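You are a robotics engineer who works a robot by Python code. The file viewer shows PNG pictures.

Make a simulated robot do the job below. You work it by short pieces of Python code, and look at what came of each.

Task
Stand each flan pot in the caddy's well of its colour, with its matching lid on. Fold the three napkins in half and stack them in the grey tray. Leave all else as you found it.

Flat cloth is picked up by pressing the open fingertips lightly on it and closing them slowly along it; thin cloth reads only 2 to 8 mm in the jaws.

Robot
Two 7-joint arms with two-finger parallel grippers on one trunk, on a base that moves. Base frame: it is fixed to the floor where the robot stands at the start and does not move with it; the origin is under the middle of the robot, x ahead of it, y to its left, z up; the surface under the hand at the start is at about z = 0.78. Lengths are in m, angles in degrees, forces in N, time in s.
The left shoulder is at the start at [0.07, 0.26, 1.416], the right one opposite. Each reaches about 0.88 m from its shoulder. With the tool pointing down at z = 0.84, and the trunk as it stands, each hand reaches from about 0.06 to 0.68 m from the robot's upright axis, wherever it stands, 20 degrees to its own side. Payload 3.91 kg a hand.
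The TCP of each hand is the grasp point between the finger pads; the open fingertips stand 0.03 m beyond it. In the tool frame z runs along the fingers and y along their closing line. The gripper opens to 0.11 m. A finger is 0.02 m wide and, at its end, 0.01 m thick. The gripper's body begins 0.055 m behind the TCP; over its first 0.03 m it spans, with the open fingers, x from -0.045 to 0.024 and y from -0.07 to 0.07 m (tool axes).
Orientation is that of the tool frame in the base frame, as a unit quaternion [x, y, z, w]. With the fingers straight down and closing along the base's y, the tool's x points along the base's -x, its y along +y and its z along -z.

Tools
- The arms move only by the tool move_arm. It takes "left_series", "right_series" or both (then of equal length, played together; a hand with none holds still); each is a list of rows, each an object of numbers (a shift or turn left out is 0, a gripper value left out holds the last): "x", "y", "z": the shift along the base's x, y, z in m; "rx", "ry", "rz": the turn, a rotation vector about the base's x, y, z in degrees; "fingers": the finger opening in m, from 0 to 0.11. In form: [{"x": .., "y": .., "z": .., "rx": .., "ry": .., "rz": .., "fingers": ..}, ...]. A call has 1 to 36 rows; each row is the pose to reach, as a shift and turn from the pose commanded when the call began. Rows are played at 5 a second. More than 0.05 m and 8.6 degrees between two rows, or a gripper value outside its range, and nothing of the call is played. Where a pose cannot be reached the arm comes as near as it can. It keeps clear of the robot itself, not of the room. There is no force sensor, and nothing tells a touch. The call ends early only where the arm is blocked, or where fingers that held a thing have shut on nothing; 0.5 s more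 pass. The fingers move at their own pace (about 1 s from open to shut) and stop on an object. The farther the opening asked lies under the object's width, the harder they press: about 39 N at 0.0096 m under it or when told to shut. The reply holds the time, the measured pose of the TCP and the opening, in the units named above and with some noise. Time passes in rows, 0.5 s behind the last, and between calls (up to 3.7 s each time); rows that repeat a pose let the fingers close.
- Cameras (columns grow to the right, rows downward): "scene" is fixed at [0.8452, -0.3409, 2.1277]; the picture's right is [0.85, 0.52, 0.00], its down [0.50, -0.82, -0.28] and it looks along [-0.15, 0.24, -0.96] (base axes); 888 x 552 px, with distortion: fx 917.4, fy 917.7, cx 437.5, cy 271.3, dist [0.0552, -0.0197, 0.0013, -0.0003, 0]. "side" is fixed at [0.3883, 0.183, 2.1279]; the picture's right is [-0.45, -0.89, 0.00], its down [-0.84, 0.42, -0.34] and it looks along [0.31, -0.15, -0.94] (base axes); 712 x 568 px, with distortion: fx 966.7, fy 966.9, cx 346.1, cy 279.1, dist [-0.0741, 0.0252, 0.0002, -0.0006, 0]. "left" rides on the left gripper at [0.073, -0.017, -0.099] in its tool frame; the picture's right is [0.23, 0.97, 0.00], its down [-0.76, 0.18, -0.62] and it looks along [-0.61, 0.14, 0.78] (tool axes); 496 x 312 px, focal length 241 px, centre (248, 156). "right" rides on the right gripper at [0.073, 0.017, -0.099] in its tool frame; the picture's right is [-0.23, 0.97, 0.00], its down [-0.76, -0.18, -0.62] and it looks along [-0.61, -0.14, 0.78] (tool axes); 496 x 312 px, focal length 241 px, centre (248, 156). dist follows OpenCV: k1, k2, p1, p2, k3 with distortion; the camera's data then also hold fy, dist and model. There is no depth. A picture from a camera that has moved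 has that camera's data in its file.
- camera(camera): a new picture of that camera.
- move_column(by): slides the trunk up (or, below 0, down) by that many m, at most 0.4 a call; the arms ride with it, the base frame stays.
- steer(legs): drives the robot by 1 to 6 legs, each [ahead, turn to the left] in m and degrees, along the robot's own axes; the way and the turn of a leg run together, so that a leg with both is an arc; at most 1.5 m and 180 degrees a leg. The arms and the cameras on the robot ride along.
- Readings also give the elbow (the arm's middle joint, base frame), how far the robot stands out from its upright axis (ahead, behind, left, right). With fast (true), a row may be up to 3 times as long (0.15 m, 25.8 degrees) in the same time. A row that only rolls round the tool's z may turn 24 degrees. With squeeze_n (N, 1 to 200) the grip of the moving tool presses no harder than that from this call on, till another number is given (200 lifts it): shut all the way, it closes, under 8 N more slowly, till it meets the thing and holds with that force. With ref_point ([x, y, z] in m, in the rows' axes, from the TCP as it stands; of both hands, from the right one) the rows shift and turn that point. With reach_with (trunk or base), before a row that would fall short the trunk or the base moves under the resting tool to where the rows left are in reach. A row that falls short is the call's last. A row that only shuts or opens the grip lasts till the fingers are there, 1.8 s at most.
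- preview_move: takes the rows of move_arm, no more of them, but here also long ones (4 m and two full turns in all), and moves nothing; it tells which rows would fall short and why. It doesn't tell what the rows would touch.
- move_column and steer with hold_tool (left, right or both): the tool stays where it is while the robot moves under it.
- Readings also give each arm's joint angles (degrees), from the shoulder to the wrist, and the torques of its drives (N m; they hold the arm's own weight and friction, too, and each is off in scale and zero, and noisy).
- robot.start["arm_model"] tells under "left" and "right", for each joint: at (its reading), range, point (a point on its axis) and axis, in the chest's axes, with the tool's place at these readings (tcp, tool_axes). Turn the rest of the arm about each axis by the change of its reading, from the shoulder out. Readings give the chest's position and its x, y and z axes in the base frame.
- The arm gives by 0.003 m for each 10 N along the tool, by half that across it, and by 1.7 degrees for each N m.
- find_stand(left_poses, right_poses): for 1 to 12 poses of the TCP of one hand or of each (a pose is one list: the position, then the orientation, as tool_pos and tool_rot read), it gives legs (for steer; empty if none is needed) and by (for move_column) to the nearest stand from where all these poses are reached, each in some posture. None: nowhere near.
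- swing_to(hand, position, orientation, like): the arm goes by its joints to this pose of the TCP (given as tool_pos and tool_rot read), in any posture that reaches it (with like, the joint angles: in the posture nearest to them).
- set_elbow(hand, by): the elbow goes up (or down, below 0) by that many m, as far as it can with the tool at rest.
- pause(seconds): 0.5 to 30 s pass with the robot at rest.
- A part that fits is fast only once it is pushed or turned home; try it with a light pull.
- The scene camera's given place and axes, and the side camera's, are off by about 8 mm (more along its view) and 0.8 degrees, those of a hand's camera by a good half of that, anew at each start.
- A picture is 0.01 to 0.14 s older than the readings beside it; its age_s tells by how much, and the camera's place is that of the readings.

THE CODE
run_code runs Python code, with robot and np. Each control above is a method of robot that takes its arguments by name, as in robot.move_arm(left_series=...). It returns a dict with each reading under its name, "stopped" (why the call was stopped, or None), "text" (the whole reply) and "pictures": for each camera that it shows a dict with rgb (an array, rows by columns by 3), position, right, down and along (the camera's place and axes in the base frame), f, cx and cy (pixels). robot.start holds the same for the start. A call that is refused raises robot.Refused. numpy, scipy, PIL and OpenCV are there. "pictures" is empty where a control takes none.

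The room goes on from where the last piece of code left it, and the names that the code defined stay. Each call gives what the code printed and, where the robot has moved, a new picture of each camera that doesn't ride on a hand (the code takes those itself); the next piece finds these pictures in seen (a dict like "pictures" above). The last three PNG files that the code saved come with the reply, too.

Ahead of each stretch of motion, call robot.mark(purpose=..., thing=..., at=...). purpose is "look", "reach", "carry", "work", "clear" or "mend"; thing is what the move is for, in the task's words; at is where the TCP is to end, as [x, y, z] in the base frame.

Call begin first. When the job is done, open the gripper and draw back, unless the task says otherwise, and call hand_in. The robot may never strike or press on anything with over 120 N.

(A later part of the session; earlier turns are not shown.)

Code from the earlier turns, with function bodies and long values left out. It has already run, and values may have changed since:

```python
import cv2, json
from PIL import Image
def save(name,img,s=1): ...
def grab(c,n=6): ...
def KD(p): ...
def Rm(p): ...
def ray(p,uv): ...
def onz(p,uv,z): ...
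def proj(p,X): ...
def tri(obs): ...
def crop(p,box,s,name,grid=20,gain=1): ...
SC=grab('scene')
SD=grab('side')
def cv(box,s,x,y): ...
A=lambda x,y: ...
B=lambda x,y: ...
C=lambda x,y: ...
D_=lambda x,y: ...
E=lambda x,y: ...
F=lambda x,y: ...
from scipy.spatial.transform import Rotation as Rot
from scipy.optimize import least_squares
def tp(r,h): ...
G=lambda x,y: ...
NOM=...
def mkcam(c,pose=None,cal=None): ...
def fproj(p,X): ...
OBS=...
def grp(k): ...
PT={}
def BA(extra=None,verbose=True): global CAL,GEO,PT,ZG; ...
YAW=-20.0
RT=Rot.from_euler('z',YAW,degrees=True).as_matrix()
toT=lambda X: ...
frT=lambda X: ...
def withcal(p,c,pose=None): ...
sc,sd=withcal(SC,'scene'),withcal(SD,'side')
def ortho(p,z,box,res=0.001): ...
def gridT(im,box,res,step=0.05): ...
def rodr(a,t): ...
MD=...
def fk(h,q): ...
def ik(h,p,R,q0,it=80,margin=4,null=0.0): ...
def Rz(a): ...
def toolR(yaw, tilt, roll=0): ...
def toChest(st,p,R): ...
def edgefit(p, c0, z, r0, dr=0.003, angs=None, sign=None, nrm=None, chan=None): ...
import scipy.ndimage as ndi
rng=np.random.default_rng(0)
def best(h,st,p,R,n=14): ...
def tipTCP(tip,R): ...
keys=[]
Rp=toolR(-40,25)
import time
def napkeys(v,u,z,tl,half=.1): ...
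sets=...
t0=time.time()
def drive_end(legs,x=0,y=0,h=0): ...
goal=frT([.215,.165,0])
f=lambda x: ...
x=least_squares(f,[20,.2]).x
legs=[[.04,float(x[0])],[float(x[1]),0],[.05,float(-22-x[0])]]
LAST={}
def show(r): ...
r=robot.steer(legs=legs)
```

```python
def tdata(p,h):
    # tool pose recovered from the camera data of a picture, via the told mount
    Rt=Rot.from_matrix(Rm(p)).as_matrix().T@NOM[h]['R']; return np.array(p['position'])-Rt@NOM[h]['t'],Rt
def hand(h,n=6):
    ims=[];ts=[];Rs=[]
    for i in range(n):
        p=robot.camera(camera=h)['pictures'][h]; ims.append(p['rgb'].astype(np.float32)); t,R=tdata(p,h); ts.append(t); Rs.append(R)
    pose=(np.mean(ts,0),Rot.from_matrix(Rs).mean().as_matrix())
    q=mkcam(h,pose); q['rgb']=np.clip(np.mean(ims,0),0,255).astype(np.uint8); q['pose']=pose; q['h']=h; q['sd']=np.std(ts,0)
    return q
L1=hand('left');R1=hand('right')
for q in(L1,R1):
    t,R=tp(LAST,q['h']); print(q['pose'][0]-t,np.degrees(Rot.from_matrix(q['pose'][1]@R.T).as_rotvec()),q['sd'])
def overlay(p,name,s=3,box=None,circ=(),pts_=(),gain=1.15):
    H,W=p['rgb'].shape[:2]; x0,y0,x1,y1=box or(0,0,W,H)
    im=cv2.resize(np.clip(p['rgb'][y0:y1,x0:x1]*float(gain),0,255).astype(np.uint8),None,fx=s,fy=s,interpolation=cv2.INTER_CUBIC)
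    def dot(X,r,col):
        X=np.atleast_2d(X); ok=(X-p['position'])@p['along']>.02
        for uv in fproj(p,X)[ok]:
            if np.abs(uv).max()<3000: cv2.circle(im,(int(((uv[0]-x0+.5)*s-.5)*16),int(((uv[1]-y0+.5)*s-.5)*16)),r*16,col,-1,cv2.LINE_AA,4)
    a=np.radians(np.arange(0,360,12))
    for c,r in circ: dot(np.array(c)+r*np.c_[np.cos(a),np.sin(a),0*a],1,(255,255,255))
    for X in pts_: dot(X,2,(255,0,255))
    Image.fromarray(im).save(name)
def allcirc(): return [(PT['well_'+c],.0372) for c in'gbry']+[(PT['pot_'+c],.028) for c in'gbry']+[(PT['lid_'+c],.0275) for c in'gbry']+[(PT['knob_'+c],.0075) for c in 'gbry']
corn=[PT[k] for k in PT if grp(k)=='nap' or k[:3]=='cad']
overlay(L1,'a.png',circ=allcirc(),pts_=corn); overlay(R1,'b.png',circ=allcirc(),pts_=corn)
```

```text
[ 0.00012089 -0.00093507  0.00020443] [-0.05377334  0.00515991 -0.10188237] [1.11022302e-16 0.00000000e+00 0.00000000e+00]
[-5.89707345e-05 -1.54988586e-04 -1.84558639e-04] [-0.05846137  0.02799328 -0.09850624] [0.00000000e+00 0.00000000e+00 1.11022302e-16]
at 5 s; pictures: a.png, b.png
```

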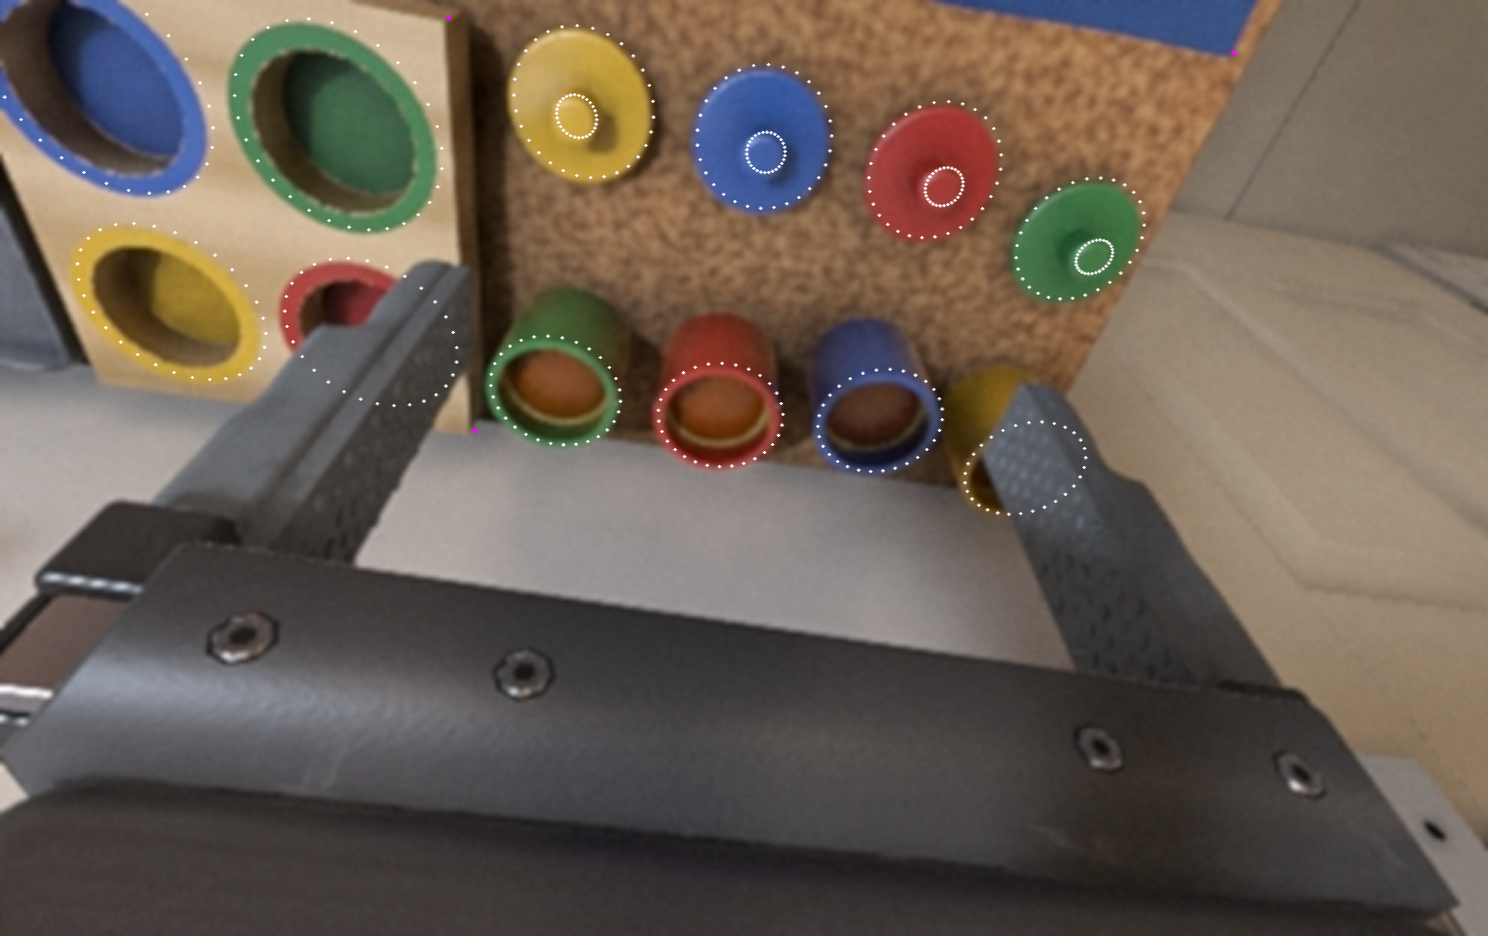

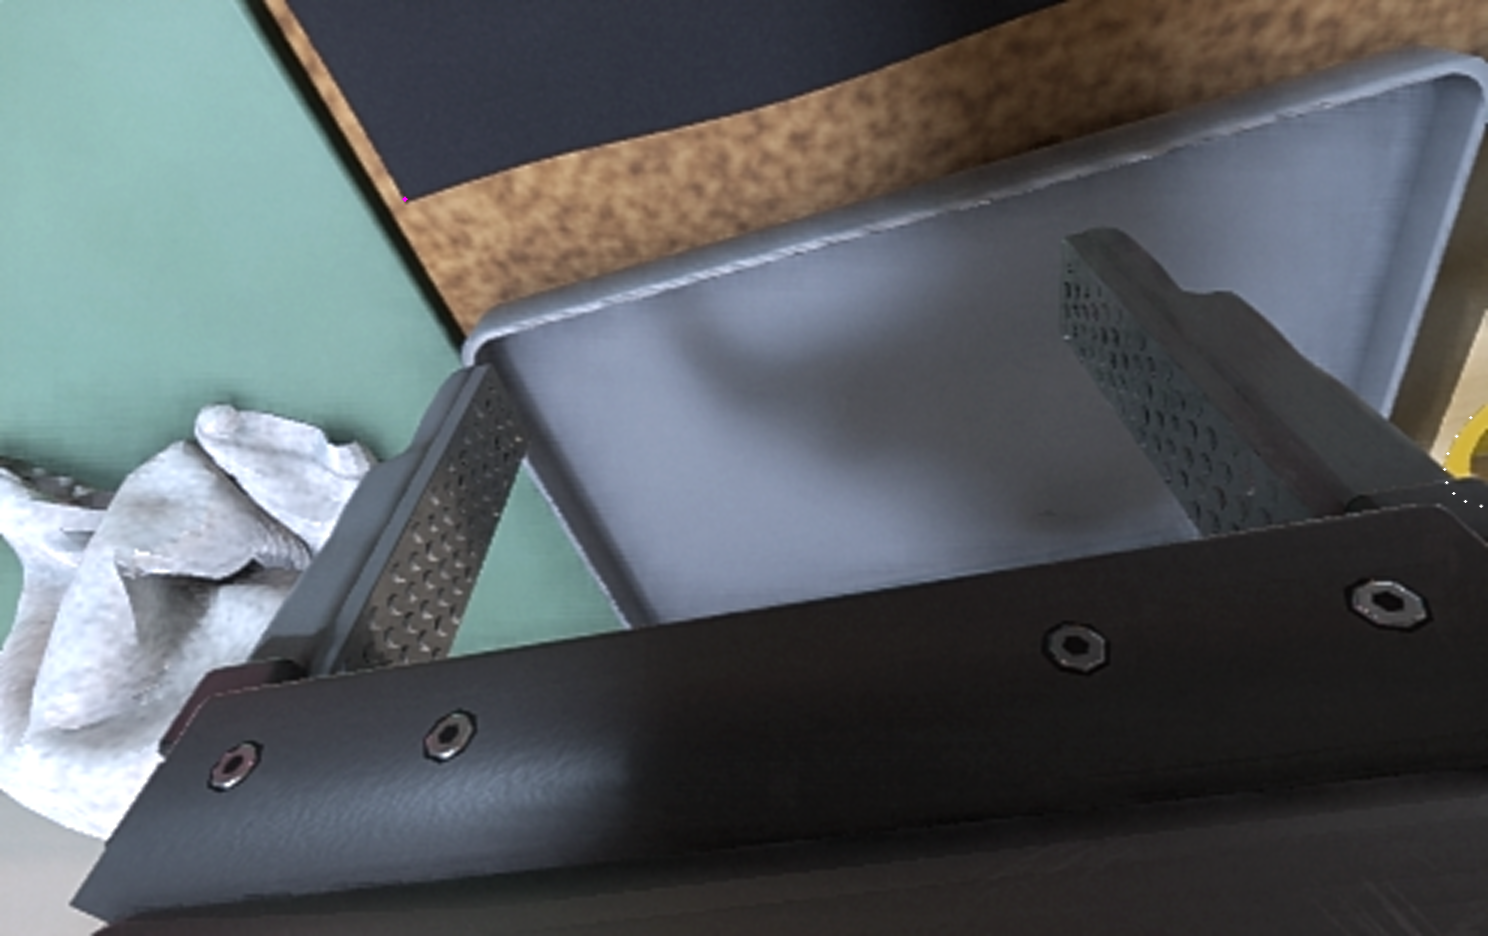

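```python
RAD={'well':.0372,'pot':.0281,'lid':.0276}
def addcirc(q,c,pose,keys,sig=.4,dr=.003,replace=False):
    global OBS
    for k in keys:
        r0=RAD[k.split('_')[0]]
        if k[:3]=='pot': a=edgefit(q,PT[k],PT[k][2],.0241,.002)
        else: a=edgefit(q,PT[k],PT[k][2],r0,dr)
        print(k,c,((a[0]-PT[k])@RT*1000).round(1),round(a[1],4),round(a[2],2),len(a[3]))
        if len(a[3])>40:
            if replace: OBS=[o for o in OBS if not(o[0]==k and o[1]==c)]
            OBS.append((k,c,pose,fproj(q,a[0])[0],sig))
ks=[a+'_'+c for a in('well','pot','lid') for c in 'gbry']
addcirc(sc,'scene',None,[k for k in ks if k!='pot_g'],.15,.0025,True); addcirc(sd,'side',None,ks,.15,.0025,True)
p1=tp(LAST,'left'); p1r=tp(LAST,'right')
L1.update(mkcam('left',p1)); 
addcirc(L1,'left',p1,['well_g','well_b','well_y','lid_y','lid_b','lid_r','lid_g','pot_g','pot_r','pot_b'],.5)
OBS+=[('bl_fl','left',p1,G(1232,55),.7),('cad_nl','left',p1,G(446,16),.8),('bk_fr','right',p1r,G(408,202),.6)]
BA()
for k in ks: print(k,toT(PT[k]).round(4))
# ---- motion helpers (table frame) ----
from scipy.spatial.transform import Slerp
from scipy.interpolate import PchipInterpolator
CMD={}
def sync(r,hs=('left','right')):
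    for h in hs:
        t,R=tp(r,h); CMD[h]=[toT(t),RT.T@R]
sync(LAST)
def path(h,wps,w0=None):
    # wps: (rows taken, position, R or None, fingers or None); smooth curve through them
    p0,R0=CMD[h]; ts=[0];P=[p0];Rs=[R0];W=[w0 if w0 is not None else WID[h]]
    for n,p,R,w in wps:
        ts.append(ts[-1]+n);P.append(np.array(p,float) if p is not None else P[-1]);Rs.append(R if R is not None else Rs[-1]);W.append(w if w is not None else W[-1])
    tt=np.arange(1,ts[-1]+1)
    pad=lambda Y:PchipInterpolator([-1]+ts+[ts[-1]+1],[Y[0]]+list(Y)+[Y[-1]])(tt)
    rv=[Rot.from_matrix(R@R0.T).as_rotvec() for R in Rs]
    return [(p,Rot.from_rotvec(v).as_matrix()@R0,float(w)) for p,v,w in zip(pad(P),pad(rv),np.interp(tt,ts,W))]
WID={'left':.11,'right':.11}
def torows(h,seq):
    p0,R0=CMD[h]; rows=[]
    for p,R,w in seq:
        d=frT(p-p0); rv=np.degrees(frT(Rot.from_matrix(R@R0.T).as_rotvec()))
        rows.append(dict(x=float(d[0]),y=float(d[1]),z=float(d[2]),rx=float(rv[0]),ry=float(rv[1]),rz=float(rv[2]),fingers=float(np.clip(w,0,.11))))
    return rows
def steps(h,seq):
    ps=[CMD[h]]+[s[:2] for s in seq]
    return round(max(np.linalg.norm(b[0]-a[0]) for a,b in zip(ps,ps[1:])),4),round(max(np.degrees(Rot.from_matrix(b[1]@a[1].T).magnitude()) for a,b in zip(ps,ps[1:])),1)
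def preview(**seqs):
    print('steps',{h:steps(h,s) for h,s in seqs.items()})
    r=robot.preview_move(**{h+'_series':torows(h,s) for h,s in seqs.items()}); print(r['text']); return r
def go(left=None,right=None,**kw):
    seqs={h:s for h,s in(('left',left),('right',right)) if s is not None}
    r=robot.move_arm(**{h+'_series':torows(h,s) for h,s in seqs.items()},**kw)
    for h,s in seqs.items():
        CMD[h]=[s[-1][0].copy(),s[-1][1].copy()]; WID[h]=s[-1][2]
        t,R=tp(r,h); print(h,'off mm',((toT(t)-CMD[h][0])*1000).round(1),'deg',np.degrees(Rot.from_matrix(RT.T@R@CMD[h][1].T).as_rotvec()).round(2))
    show(r)
    if r['stopped']: print(r['text']); sync(r,seqs); raise RuntimeError('stopped')
    return r
def mark(purpose,thing,pT): robot.mark(purpose=purpose,thing=thing,at=[float(x) for x in frT(pT)])
RP=toolR(-48,25); ZP=RP[:,2]
def potTCP(c,zrim): return np.array([c[0],c[1],zrim-.012])+ZP*.012-ZP*.03
g=potTCP(toT(PT['pot_g']),PT['pot_g'][2]); print('grasp',g)
preview(left=path('left',[(10,g+[0,0,.05],RP,.07),(4,g,None,None),(10,potTCP(toT(PT['well_y']),.84),None,None)]))
```

```text
well_g scene [-0.2 -0.2  0. ] 0.0374 0.09 72
well_b scene [-0.3 -0.1  0. ] 0.0373 0.07 72
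well_r scene [-0.1 -0.   0. ] 0.0373 0.06 72
well_y scene [-0.1 -0.1  0. ] 0.0374 0.07 72
pot_b scene [0.1 0.4 0. ] 0.0241 0.12 65
pot_r scene [0.3 0.1 0. ] 0.0243 0.09 60
pot_y scene [-0.   0.3  0. ] 0.0243 0.12 68
lid_g scene [0.  0.1 0. ] 0.0275 0.2 69
lid_b scene [0.  0.1 0. ] 0.0275 0.1 72
lid_r scene [0.1 0.  0. ] 0.0275 0.14 70
lid_y scene [0.1 0.1 0. ] 0.0276 0.11 72
well_g side [ 0.2 -0.2  0. ] 0.0372 0.08 72
well_b side [ 0.1 -0.   0. ] 0.0372 0.06 72
well_r side [0.1 0.1 0. ] 0.0372 0.08 72
well_y side [0.1 0.1 0. ] 0.0372 0.13 71
pot_g side [0.  0.2 0. ] 0.0241 0.1 67
pot_b side [-0.   0.4  0. ] 0.024 0.1 67
pot_r side [-0.1  0.1  0. ] 0.0241 0.12 63
pot_y side [-0.1  0.4  0. ] 0.0241 0.1 70
lid_g side [0.2 0.2 0. ] 0.0276 0.16 67
lid_b side [0.2 0.  0. ] 0.0277 0.13 72
lid_r side [0.2 0.1 0. ] 0.0276 0.18 68
lid_y side [-0.1  0.1  0. ] 0.0277 0.08 72
well_g left [ 1.5 -1.4  0. ] 0.0374 0.05 72
well_b left [ 1.4 -1.7  0. ] 0.0373 0.07 42
well_y left [ 1.9 -1.8  0. ] 0.0374 0.13 71
lid_y left [ 1.6 -0.3  0. ] 0.0279 0.11 72
lid_b left [ 1.6 -0.1  0. ] 0.0279 0.08 72
lid_r left [ 1.5 -0.   0. ] 0.0276 0.14 71
lid_g left [ 1.4 -0.   0. ] 0.0276 0.17 70
pot_g left [ 1.7 -0.3  0. ] 0.0239 0.09 69
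pot_r left [ 1.6 -0.2  0. ] 0.0239 0.13 63
pot_b left [1.5 0.1 0. ] 0.0236 0.11 72
cost 27.105494610605685 236
scene [-1.6  0.8  4.2] [ 0.14  0.34 -0.36]
side [-4.6  2.6  0.8] [-0.1   0.36  0.15]
left [ 0.  -1.4  1.1] [-0.18 -0.21 -0.32]
right [-2.9 -5.9  3. ] [ 0.42  0.21 -0.31]
geo [ 0.0093  0.0555  0.0297  0.023  -0.0637  0.0451  0.0248]
{'cad': np.float64(0.8078), 'kno': np.float64(0.8051), 'lid': np.float64(0.7878), 'nap': np.float64(0.7786), 'pot': np.float64(0.8339), 'sill': np.float64(1.0215), 'tab_nl': np.float64(0.7765)} sd z [0.0014 0.0015 0.0014 0.0014 0.0014 0.0029 0.0017] sd xy [0.0007 0.0006 0.0007 0.0007]
well_g [0.7983 0.2366 0.8078]
well_b [0.7985 0.1525 0.8078]
well_r [0.8863 0.2369 0.8078]
well_y [0.8865 0.1528 0.8078]
pot_g [0.884  0.3249 0.8339]
pot_b [0.8738 0.4697 0.8339]
pot_r [0.8839 0.398  0.8339]
pot_y [0.8878 0.5458 0.8339]
lid_g [0.7929 0.5445 0.7878]
lid_b [0.7767 0.3975 0.7878]
lid_r [0.7766 0.4707 0.7878]
lid_y [0.7769 0.3245 0.7878]
grasp [0.87892509 0.33054365 0.83824335]
steps {'left': (np.float64(0.0255), np.float64(7.6))}
left hand would fall short: row 23, 24 (row 23: joint 3 at its end (1 is at the shoulder); short by 0.014 m and 0.0 degrees; the last pose is in reach with the trunk moved by -0.15 m; with reach_with the robot looks for a place from which the rows are in reach)
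at 5 s; pictures: scene, side
```

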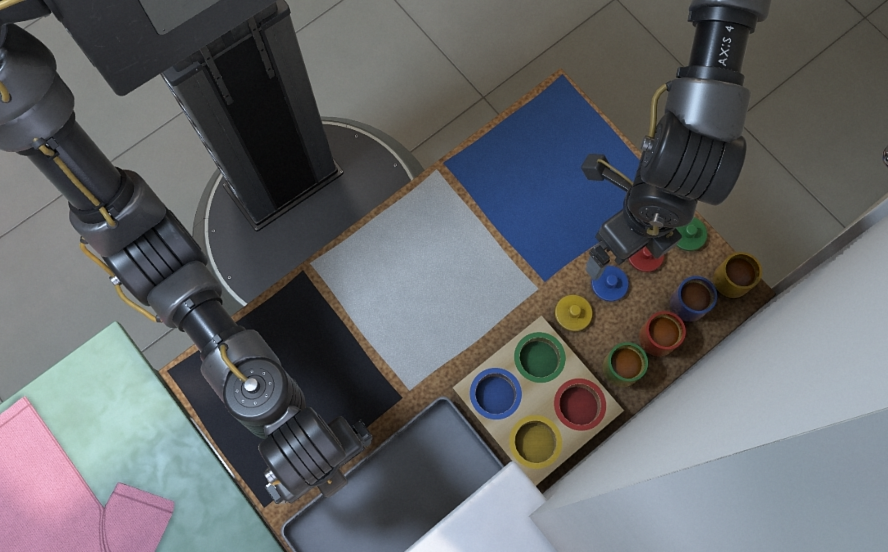

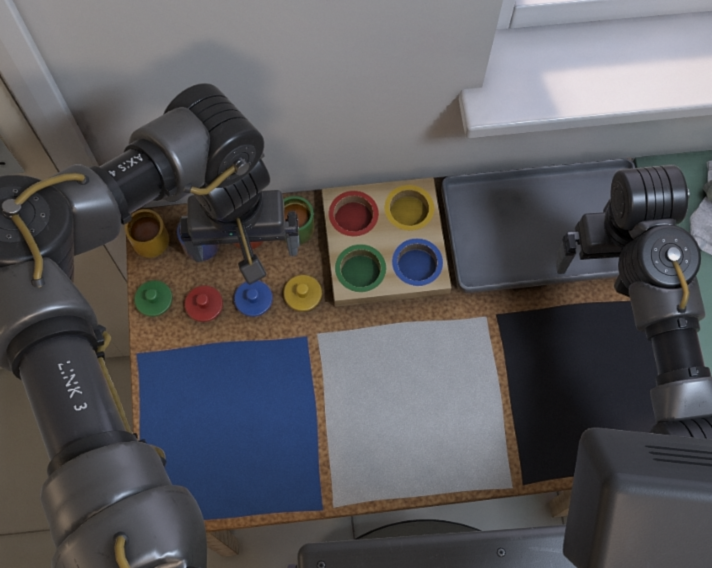

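```python
for z in (1.305,1.27):
    st=(.2146,.1663,-2.5,z); q=np.array(LAST['left_joint angles'])
    for k,zz in(('pot_g',.834),('pot_y',.834),('pot_y',.91),('well_y',.91),('well_y',.84),('well_b',.84),('lid_y',.81),('lid_g',.81)):
        q,e=ik('left',*toChest(st,potTCP(toT(PT[k]),zz),RP),q); print(z,k,q.round(),round(e,4))
    print(ik('right',*toChest(st,*CMD['right']),LAST['right_joint angles']))
mark('reach','green flan pot',g)
r=robot.move_column(by=-0.11,hold_tool='right'); show(r); sync(r)
preview(left=path('left',[(8,g+[0,0,.05],RP,.07),(4,g,None,None),(10,potTCP(toT(PT['well_y']),.84),None,None),(12,potTCP(toT(PT['pot_y']),.834),None,None)]))
```

```text
1.305 pot_g [  75.   24. -111.   64.  -34.    0.   87.] 0.0001
1.305 pot_y [  75.   39. -116.   52.  -29.   21.   71.] 0.0
1.305 pot_y [  84.   45. -116.   64.  -37.   18.   73.] 0.0
1.305 well_y [  81.    6. -108.   60.  -45.   -3.  101.] 0.0
1.305 well_y [  74.    2. -111.   49.  -38.   -1.   96.] 0.0
1.305 well_b [  74.   10. -109.   77.  -40.  -19.  105.] 0.0001
1.305 lid_y [  72.   33. -115.   89.  -29.  -17.   92.] 0.0001
1.305 lid_g [  73.   51. -119.   78.  -23.    6.   74.] 0.0
(array([  20.04381581,   -2.79230743,    1.03992113,   96.80926021,
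         -7.47658302, -111.        ,    6.66306636]), np.float64(0.039130279069031576))
1.27 pot_g [  78.   26. -110.   70.  -38.   -1.   89.] 0.0001
1.27 pot_y [  79.   42. -115.   58.  -34.   19.   71.] 0.0
1.27 pot_y [  88.   47. -115.   68.  -41.   17.   73.] 0.0
1.27 well_y [  85.    7. -107.   64.  -48.   -3.  103.] 0.0
1.27 well_y [  78.    4. -110.   56.  -42.   -3.   98.] 0.0001
1.27 well_b [  77.   11. -108.   82.  -44.  -19.  109.] 0.0001
1.27 lid_y [  75.   35. -113.   94.  -34.  -18.   95.] 0.0001
1.27 lid_g [  77.   54. -117.   83.  -28.    4.   74.] 0.0
(array([  20.86457685,   -4.46186051,    3.72690983,   99.70155267,
        -12.62310535, -111.        ,    8.94819487]), np.float64(0.06064050251589785))
left T [0.774  0.3899 1.0034] z-axis [ 0.  0. -1.] w 0.11 q [81.0, 28.9, -105.0, 83.3, -69.8, -5.6, 144.5] elbow [0.64 0.56 1.35]
right T [ 0.7383 -0.0947  0.9124] z-axis [-0.002 -0.    -1.   ] w 0.11 q [19.5, -0.8, -3.1, 82.3, 1.1, -101.9, 2.1] elbow [ 0.43 -0.1   1.07]
t 5.7 chest [0.2146 0.1651 1.4154] head -2.5
steps {'left': (np.float64(0.0487), np.float64(9.5))}
left hand would fall short: row 21, 22, 23, 34 (row 21: joint 3 at its end (1 is at the shoulder); short by 0.013 m and 0.0 degrees; the last pose is in reach with the trunk moved by -0.1 m; with reach_with the robot looks for a place from which the rows are in reach)
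at 6 s; pictures: scene, side
```

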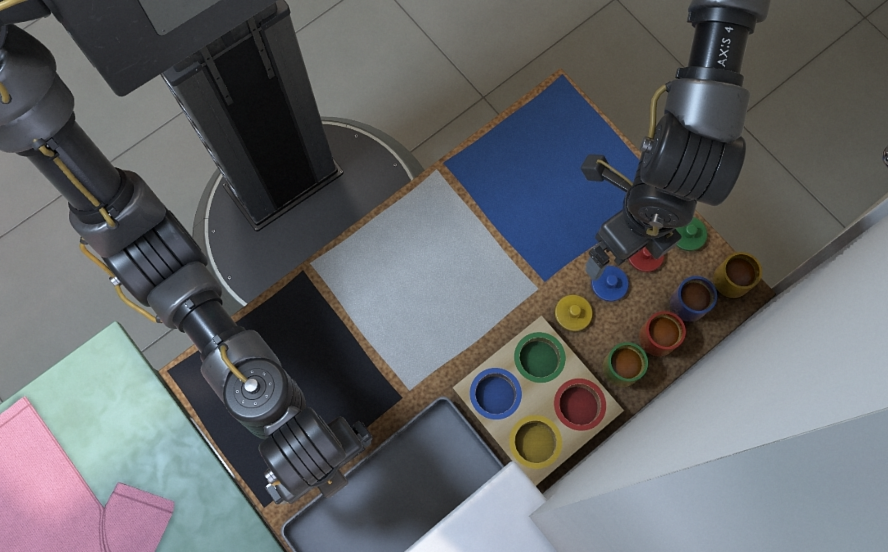

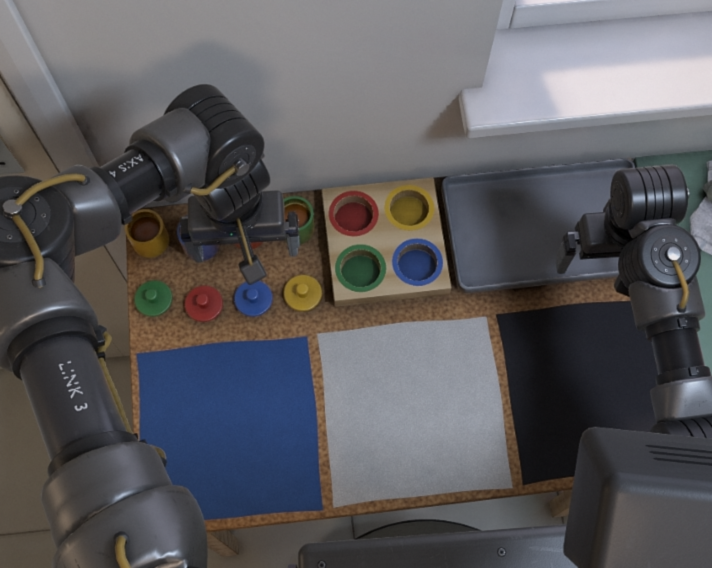

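```python
print(r['text'])
```

```text
t: 5.7
left_tool_pos: [0.8607, 0.1017, 1.0034]
left_tool_rot: [0.194, 0.981, 0.0, 0.0]
left_gripper_width: 0.11
left_joint angles: [81.0, 28.9, -105.0, 83.3, -69.8, -5.6, 144.5]
left_joint torques: [22.54, 0.42, 7.62, -1.34, 0.03, -0.04, 0.23]
left_elbow: [0.796, 0.31, 1.353]
right_tool_pos: [0.6614, -0.3415, 0.9124]
right_tool_rot: [0.195, 0.981, 0.0, -0.001]
right_gripper_width: 0.11
right_joint angles: [19.5, -0.8, -3.1, 82.3, 1.1, -101.9, 2.1]
right_joint torques: [17.93, -1.72, -0.69, 6.66, 0.09, 0.07, -0.01]
right_elbow: [0.37, -0.238, 1.069]
right hand out of reach, approached as far as the arm can: row 1
trunk travel left (down, up): [-0.924, 0.016]
robot x, y, heading: [0.2583, 0.0828, -22.5]
stands out: [0.61, 0.28, 0.5, 0.32]
chest position: [0.2581, 0.0818, 1.4154]
chest axes: [[0.9242, -0.3819, -0.0003], [0.3819, 0.9242, 0.0], [0.0002, -0.0001, 1.0]]
at 6 s; pictures: none, as the robot has not moved
```

```python
sl=path('left',[(9,g+[0,0,.05+.11],RP,.072)])
sr=path('right',[(9,(.73,-.12,1.02),toolR(-2.5,25),None)])
pv=preview(left=sl,right=sr)
if 'short' not in pv['text']:
    mark('reach','green flan pot',g)
    go(sl,sr)
    r=robot.move_column(by=-0.11); show(r); sync(r)
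    L2=hand('left'); overlay(L2,'a.png',circ=allcirc(),pts_=[PT[k] for k in PT if k[:3]=='cad'])
    preview(left=path('left',[(4,g,None,None),(12,potTCP(toT(PT['well_y']),.84),None,None),(18,potTCP(toT(PT['pot_y']),.834),None,None)]))
```

```text
steps {'left': (np.float64(0.02), np.float64(8.6)), 'right': (np.float64(0.0184), np.float64(4.2))}
every row is in reach
left off mm [-0.1  0.4  0.1] deg [ 0.08 -0.01 -0.38]
right off mm [ 0.2 -0.   0.6] deg [ 0.16 -0.18  0.08]
left T [0.8788 0.3309 0.9983] z-axis [ 0.281 -0.315 -0.907] w 0.0722 q [80.0, 27.1, -109.9, 71.8, -39.0, -1.2, 89.7] elbow [0.64 0.55 1.34]
right T [ 0.7302 -0.12    1.0206] z-axis [ 0.425 -0.015 -0.905] w 0.11 q [10.9, -0.2, 0.5, 112.6, 0.9, -98.4, -1.4] elbow [ 0.37 -0.1   1.05]
t 8.0 chest [0.2144 0.1653 1.4136] head -2.5
left T [0.8787 0.3309 0.8897] z-axis [ 0.283 -0.315 -0.906] w 0.0722 q [80.0, 27.1, -109.8, 71.9, -39.2, -1.2, 89.7] elbow [0.64 0.55 1.23]
right T [ 0.7301 -0.1194  0.9115] z-axis [ 0.425 -0.015 -0.905] w 0.11 q [10.9, -0.6, 1.3, 112.6, -1.0, -98.4, -0.3] elbow [ 0.38 -0.1   0.94]
t 10.0 chest [0.214  0.1653 1.3044] head -2.5
steps {'left': (np.float64(0.0326), np.float64(0.0))}
every row is in reach
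at 10 s; pictures: scene, side, a.png
```

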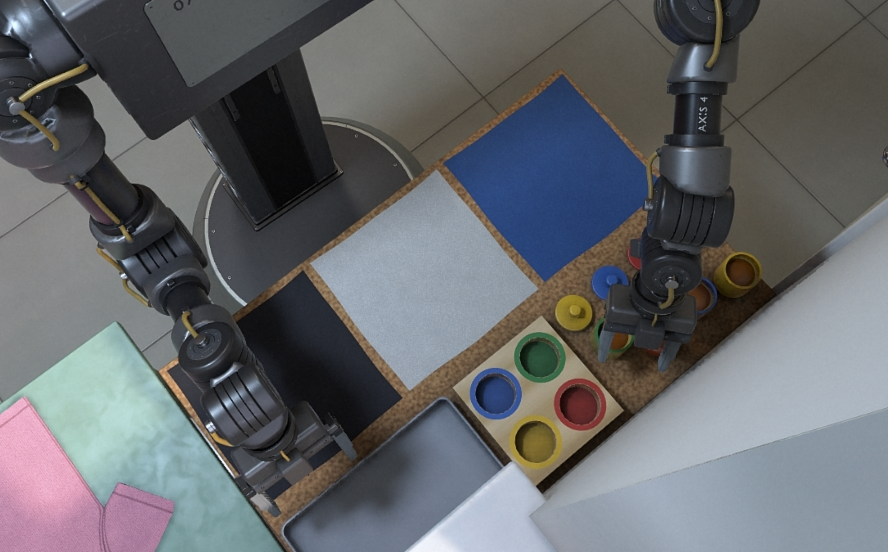

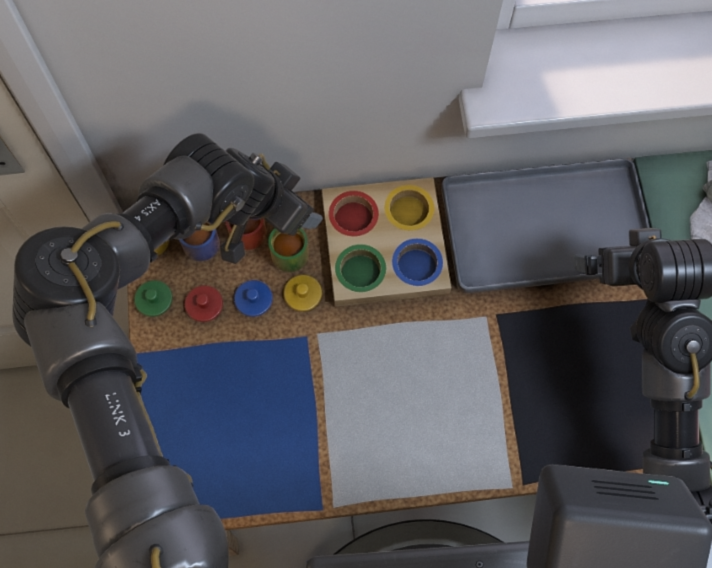

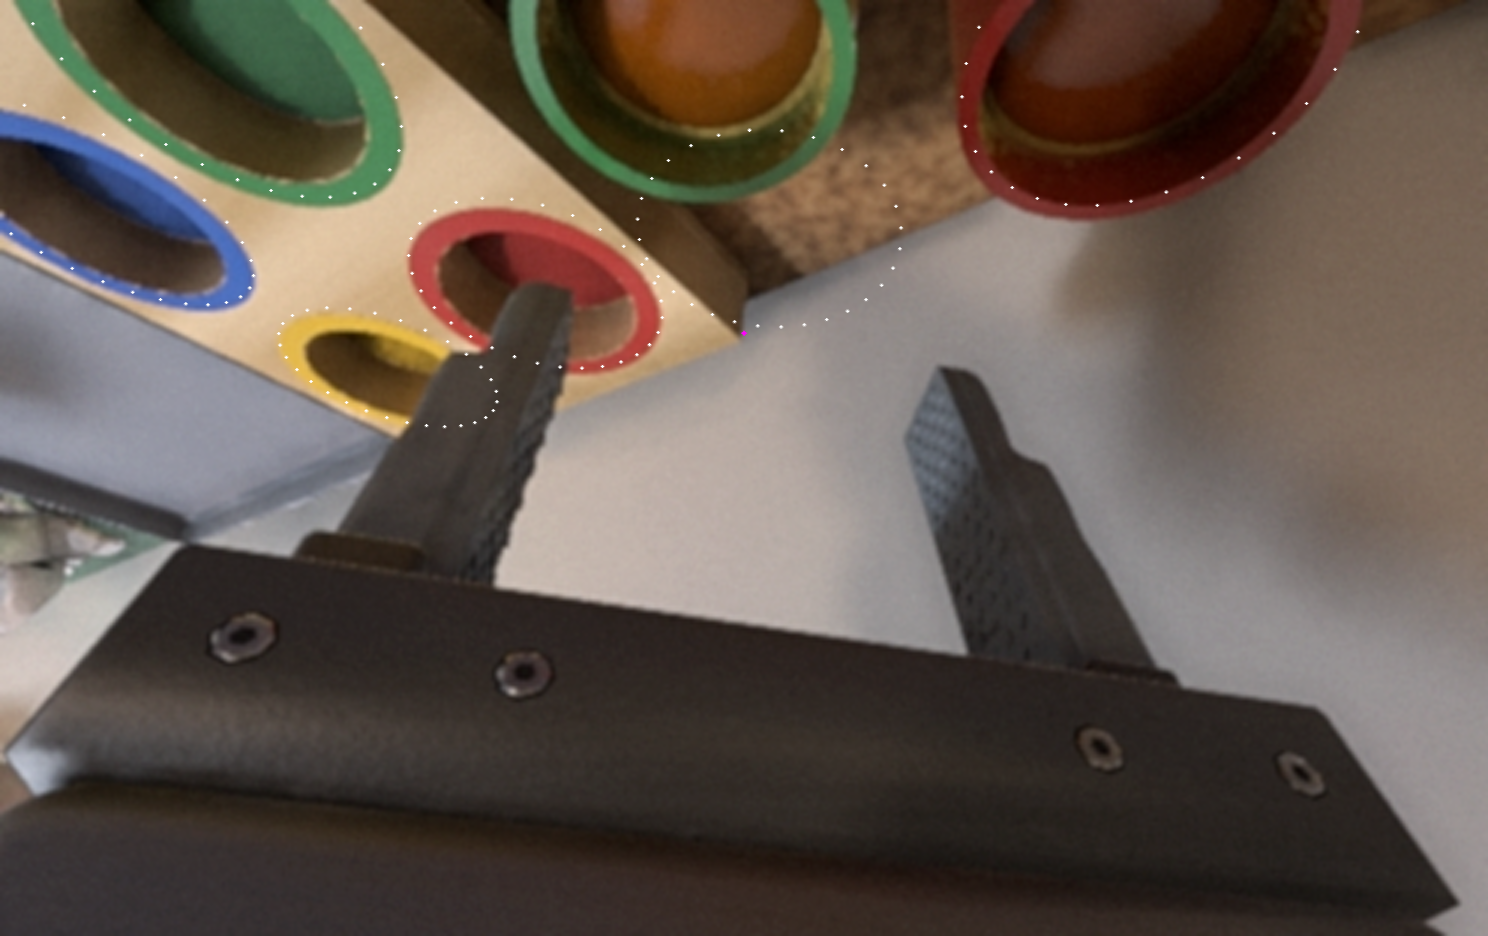

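```python
sc2=withcal(grab('scene'),'scene'); sd2=withcal(grab('side'),'side')
overlay(sc2,'a.png',4,(440,200,780,490),circ=allcirc())
overlay(sd2,'b.png',4,(115,150,460,335),circ=allcirc())
p2=tp(LAST,'left'); L2.update(mkcam('left',p2))
c=onz(sd2,np.array([288.5,243]),PT['pot_g'][2]); print(toT(c))
a=edgefit(sd2,c,c[2],.0241,.004); print('side',toT(a[0]).round(4),a[1:3],len(a[3]))
a=edgefit(L2,a[0],c[2],.0281,.004); print('hand',toT(a[0]).round(4),a[1:3],len(a[3]))
for k,r0 in(('pot_r',.028),('well_g',.0372),('well_b',.0372),('well_r',.0372),('well_y',.0372)):
    a=edgefit(L2,PT[k],PT[k][2],r0,.005); print(k,((a[0]-PT[k])@RT*1000).round(1),a[1:3],len(a[3]))
print(toT(L2['pose'][0]),toT(p2[0]))
```

```text
[0.83775267 0.3367566  0.83392981]
side [0.8402 0.3372 0.8339] (np.float64(0.022861010250874433), np.float64(0.3564136684317057)) 41
hand [0.843  0.3389 0.8339] (np.float64(0.02663943219201007), np.float64(0.3535315018041024)) 22
pot_r [ 1.6 -2.7  0. ] (np.float64(0.026370006711665003), np.float64(0.49276096141375597)) 28
well_g [ 0.7 -1.8  0. ] (np.float64(0.0377035653250586), np.float64(0.06703536279303174)) 43
well_b [ 1.1 -1.9  0. ] (np.float64(0.037132399608524165), np.float64(0.10424458427839983)) 49
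well_r [ 1.3 -1.8  0. ] (np.float64(0.03730478133689063), np.float64(0.08434390277570203)) 63
well_y [ 0.4 -1.9  0. ] (np.float64(0.0368194457111948), np.float64(0.37642281603058464)) 34
[0.87952451 0.3300189  0.88984436] [0.87872039 0.33089552 0.8897    ]
at 10 s; pictures: a.png, b.png
```

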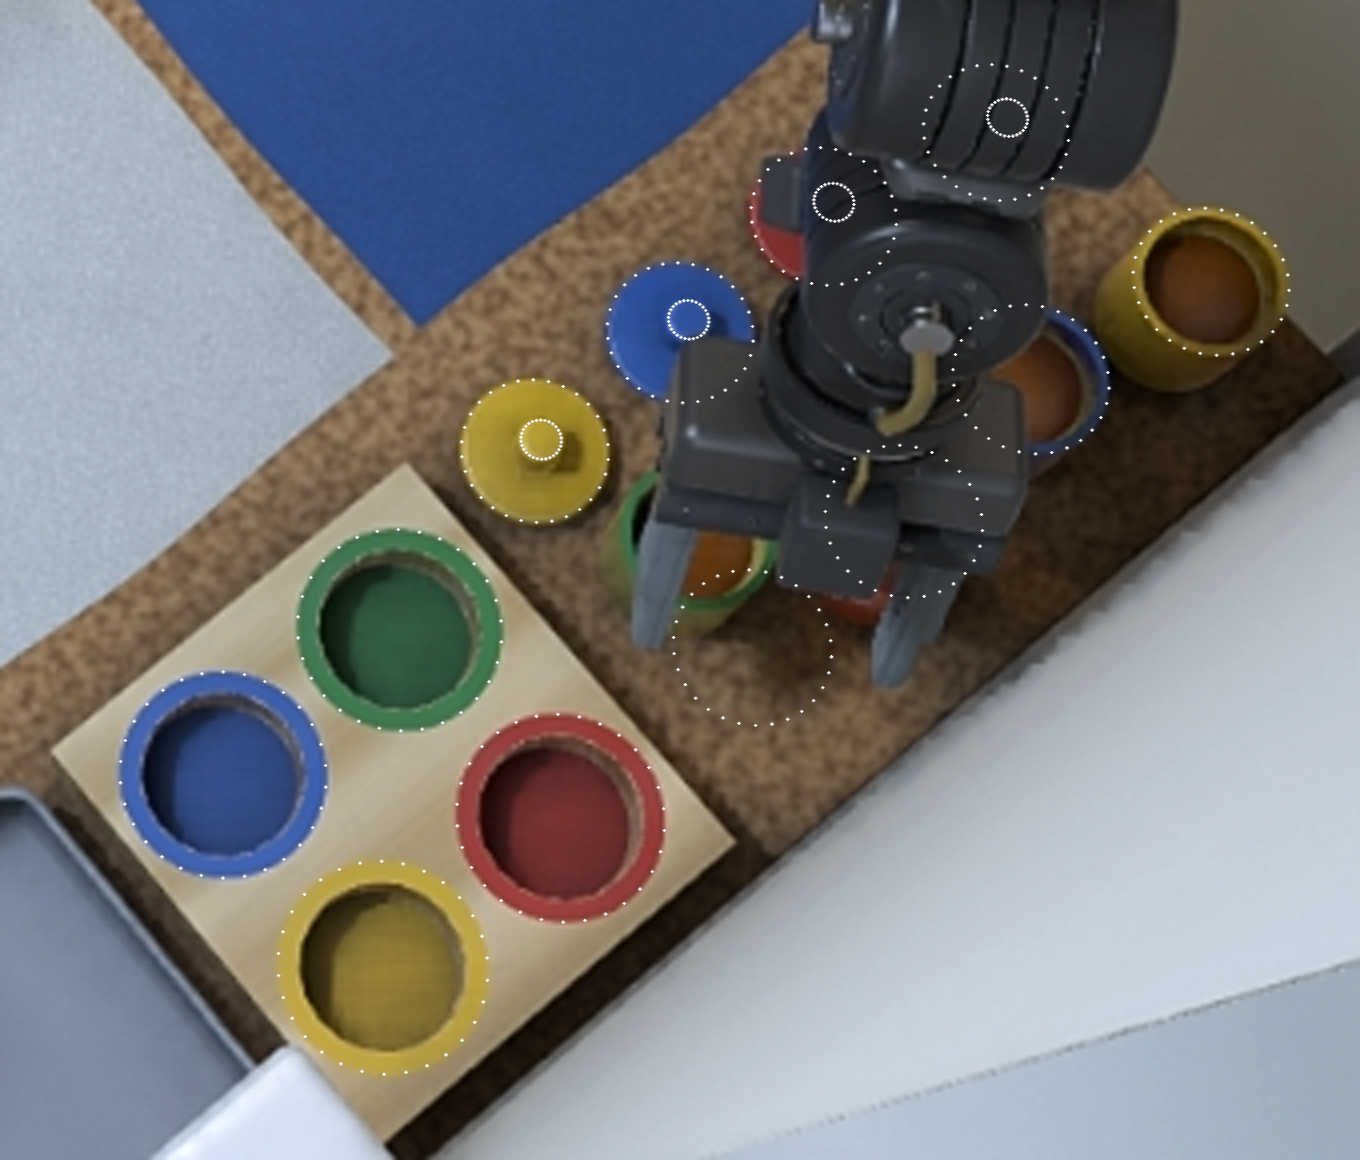

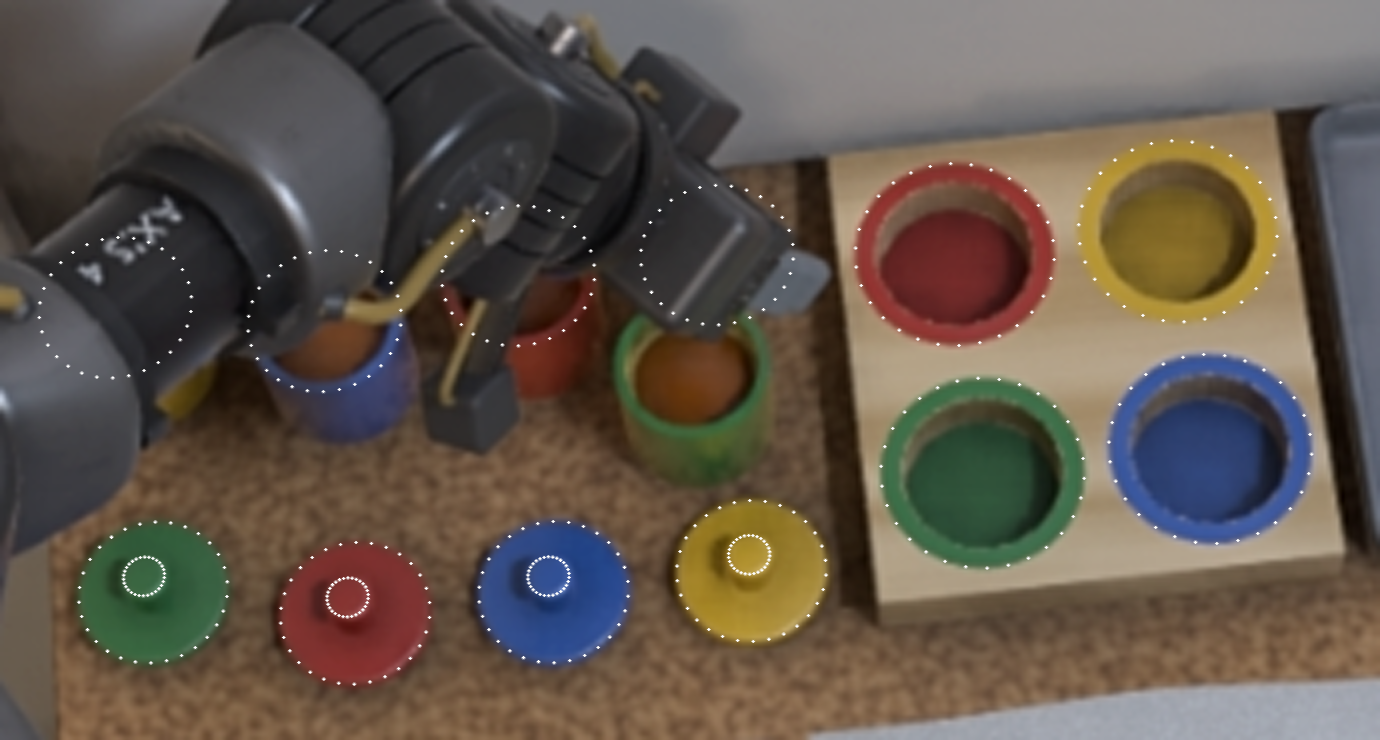

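```python
p2=((L2['pose'][0]+p2[0])/2,L2['pose'][1]); L2.update(mkcam('left',p2))
OBS=[(('pot_g0' if o[0]=='pot_g' else o[0]),)+o[1:] for o in OBS]; PT['pot_g0']=PT['pot_g'].copy(); PT['pot_g']=frT([.840,.337,PT['pot_g'][2]])
addcirc(L2,'left',p2,['well_g','well_b','well_r'],.5,.004)
OBS.append(('cad_fl','left',p2,G(743,339),1.))
def recal():
    global sc,sd,sc2,sd2
    sc,sd=withcal(SC,'scene'),withcal(SD,'side'); sc2.update(mkcam('scene')); sd2.update(mkcam('side'))
pg=PT['pot_g'].copy(); BA(); PT['pot_g']=np.r_[pg[:2],ZG['pot']]; recal(); L2.update(mkcam('left',p2))
for k in ks: print(k,toT(PT[k]).round(4))
green=lambda s:s[:,1]-s[:,0]
a=edgefit(sd2,PT['pot_g'],ZG['pot'],.024,.003,chan=green,sign=1); print('side inner',toT(a[0]).round(4),a[1:3],len(a[3]))
a=edgefit(sd2,PT['pot_g'],ZG['pot'],.024,.002); print('side inner',toT(a[0]).round(4),a[1:3],len(a[3]))
a=edgefit(L2,PT['pot_g'],ZG['pot'],.028,.003,chan=green,sign=-1); print('hand outer',toT(a[0]).round(4),a[1:3],len(a[3]))
def fixr(E_,r,c0): return least_squares(lambda x:(np.linalg.norm(E_-x,axis=1)-r)*1000,c0[:2],loss='cauchy',f_scale=.3,x_scale=.001).x
print('fixed r',toT(np.r_[fixr(a[3],.028,a[0]),0]).round(4))
a=edgefit(L2,PT['pot_r'],ZG['pot'],.028,.003,chan=green,sign=1); print('red hand outer',toT(a[0]).round(4),a[1:3],len(a[3]),toT(np.r_[fixr(a[3],.028,a[0]),0]).round(4))
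overlay(L2,'a.png',circ=allcirc()+[(PT['pot_g'],.024),(PT['pot_r'],.024)]+[(PT['well_'+c],.0292) for c in 'gbry'])
overlay(sd2,'b.png',10,(250,200,330,290),circ=allcirc()+[(PT['pot_g'],.024)])
```

```text
well_g left [ 1.  -2.4  0. ] 0.0378 0.06 44
well_b left [ 1.2 -2.7  0. ] 0.0372 0.09 49
well_r left [ 1.7 -2.6  0. ] 0.0374 0.08 63
cost 29.370825792179637 244
scene [-1.9  1.   4.7] [ 0.14  0.34 -0.38]
side [-5.1  3.7  1. ] [-0.16  0.31  0.14]
left [ 1.3 -1.5 -0.2] [ 0.03 -0.1  -0.28]
right [-1.7 -5.7  1.7] [ 0.64  0.21 -0.33]
geo [ 0.0094  0.056   0.0294  0.0235 -0.0648  0.0457  0.0251]
{'cad': np.float64(0.8102), 'kno': np.float64(0.8072), 'lid': np.float64(0.79), 'nap': np.float64(0.7807), 'pot': np.float64(0.836), 'sill': np.float64(1.0232), 'tab_nl': np.float64(0.7785)} sd z [0.0006 0.0011 0.0009 0.0009 0.0009 0.0028 0.0013] sd xy [0.0006 0.0005 0.0007 0.0007]
big 80 cad_nl left [-1.   1.9]
well_g [0.7981 0.2362 0.8102]
well_b [0.7983 0.1522 0.8102]
well_r [0.886  0.2365 0.8102]
well_y [0.8862 0.1525 0.8102]
pot_g [0.84  0.337 0.836]
pot_b [0.8737 0.469  0.836 ]
pot_r [0.8837 0.3974 0.836 ]
pot_y [0.8877 0.545  0.836 ]
lid_g [0.7928 0.5438 0.79  ]
lid_b [0.7766 0.3969 0.79  ]
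lid_r [0.7765 0.47   0.79  ]
lid_y [0.7768 0.324  0.79  ]
code8:51: RuntimeWarning: invalid value encountered in scalar divide
  w=np.clip(g-0.6*g[i],0,None); w[np.abs(np.arange(len(rs))-i)>10]=0; E_.append(np.r_[c+(w@rs/w.sum())*d,g[i]])
Traceback (most recent call last):
  File "code18", line 12, in <module>
    a=edgefit(sd2,PT['pot_g'],ZG['pot'],.024,.003,chan=green,sign=1); print('side inner',toT(a[0]).round(4),a[1:3],len(a[3]))
  File "code8", line 52, in edgefit
    E_=np.array(E_); s=least_squares(lambda x:(np.linalg.norm(E_[:,:2]-x[:2],axis=1)-x[2])*1000,np.r_[c,r0],loss='cauchy',f_scale=.3,x_scale=.001); c=s.x[:2]
                       ~~~~~~~~~~~~~^^^^^^^^^^^^^^^^^^^^^^^^^^^^^^^^^^^^^^^^^^^^^^^^^^^^^^^^^^^^^^^^^^^^^^^^^^^^^^^^^^^^^^^^^^^^^^^^^^^^^^^^^^^^^^
ValueError: Residuals are not finite in the initial point.
at 10 s; pictures: none, as the robot has not moved
```

```python
def edgefit(p,c0,z,r0,dr=.003,angs=None,sign=None,chan=None,fixed=False,gmin=0.):
    angs=np.radians(np.arange(0,360,5) if angs is None else angs); rs=np.linspace(r0-dr,r0+dr,41); im=p['rgb'].astype(np.float32); c=np.array(c0[:2],float)
    for it in range(2):
        E_=[]
        for a in angs:
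            d=np.array([np.cos(a),np.sin(a)]); X=np.c_[c+rs[:,None]*d,np.full(len(rs),z)]; uv=fproj(p,X).astype(np.float32)
            if uv.min()<1 or uv[:,0].max()>im.shape[1]-2 or uv[:,1].max()>im.shape[0]-2: continue
            s=np.stack([ndi.map_coordinates(im[...,k],[uv[:,1],uv[:,0]],order=3,prefilter=False) for k in range(3)],1)
            s=s if chan is None else chan(s)[:,None]
            g=np.gradient(s,axis=0); g=np.linalg.norm(g,axis=1) if sign is None else sign*g[:,0]
            i=np.argmax(g)
            if 1<i<len(rs)-2 and g[i]>gmin+1e-6:
                w=np.clip(g-0.6*g[i],0,None); w[np.abs(np.arange(len(rs))-i)>10]=0; E_.append(np.r_[c+(w@rs/w.sum())*d,g[i]])
        E_=np.array(E_)
        s=least_squares(lambda x:(np.linalg.norm(E_[:,:2]-x[:2],axis=1)-(r0 if fixed else x[2]))*1000,np.r_[c,r0],loss='cauchy',f_scale=.3,x_scale=.001); c=s.x[:2]
    return np.r_[c,z],(r0 if fixed else s.x[2]),np.median(np.abs(s.fun)),E_[np.abs(s.fun)<.8,:2]
def rep(nm,a): print(nm,toT(a[0]).round(4),'r',round(a[1],4),'res',round(a[2],2),'n',len(a[3]))
rep('side inner',edgefit(sd2,PT['pot_g'],ZG['pot'],.024,.003,chan=green,sign=1))
rep('side inner',edgefit(sd2,PT['pot_g'],ZG['pot'],.024,.002))
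for fx in(False,True):
    rep('hand outer',edgefit(L2,PT['pot_g'],ZG['pot'],.028,.003,chan=green,sign=-1,fixed=fx))
    rep('red hand outer',edgefit(L2,PT['pot_r'],ZG['pot'],.028,.003,chan=green,sign=1,fixed=fx))
overlay(L2,'a.png',circ=allcirc()+[(PT['pot_g'],.024),(PT['pot_r'],.024)]+[(PT['well_'+c],.0292) for c in 'gbry'])
overlay(sd2,'b.png',10,(250,200,330,290),circ=allcirc()+[(PT['pot_g'],.024)])
```

```text
side inner [0.8413 0.3375 0.836 ] r 0.0235 res 0.18 n 57
side inner [0.8414 0.3374 0.836 ] r 0.0241 res 0.14 n 48
hand outer [0.8418 0.3373 0.836 ] r 0.0282 res 0.11 n 44
red hand outer [0.8845 0.3974 0.836 ] r 0.0279 res 0.08 n 46
hand outer [0.842  0.3371 0.836 ] r 0.028 res 0.13 n 44
red hand outer [0.8844 0.3975 0.836 ] r 0.028 res 0.09 n 46
at 10 s; pictures: a.png, b.png
```

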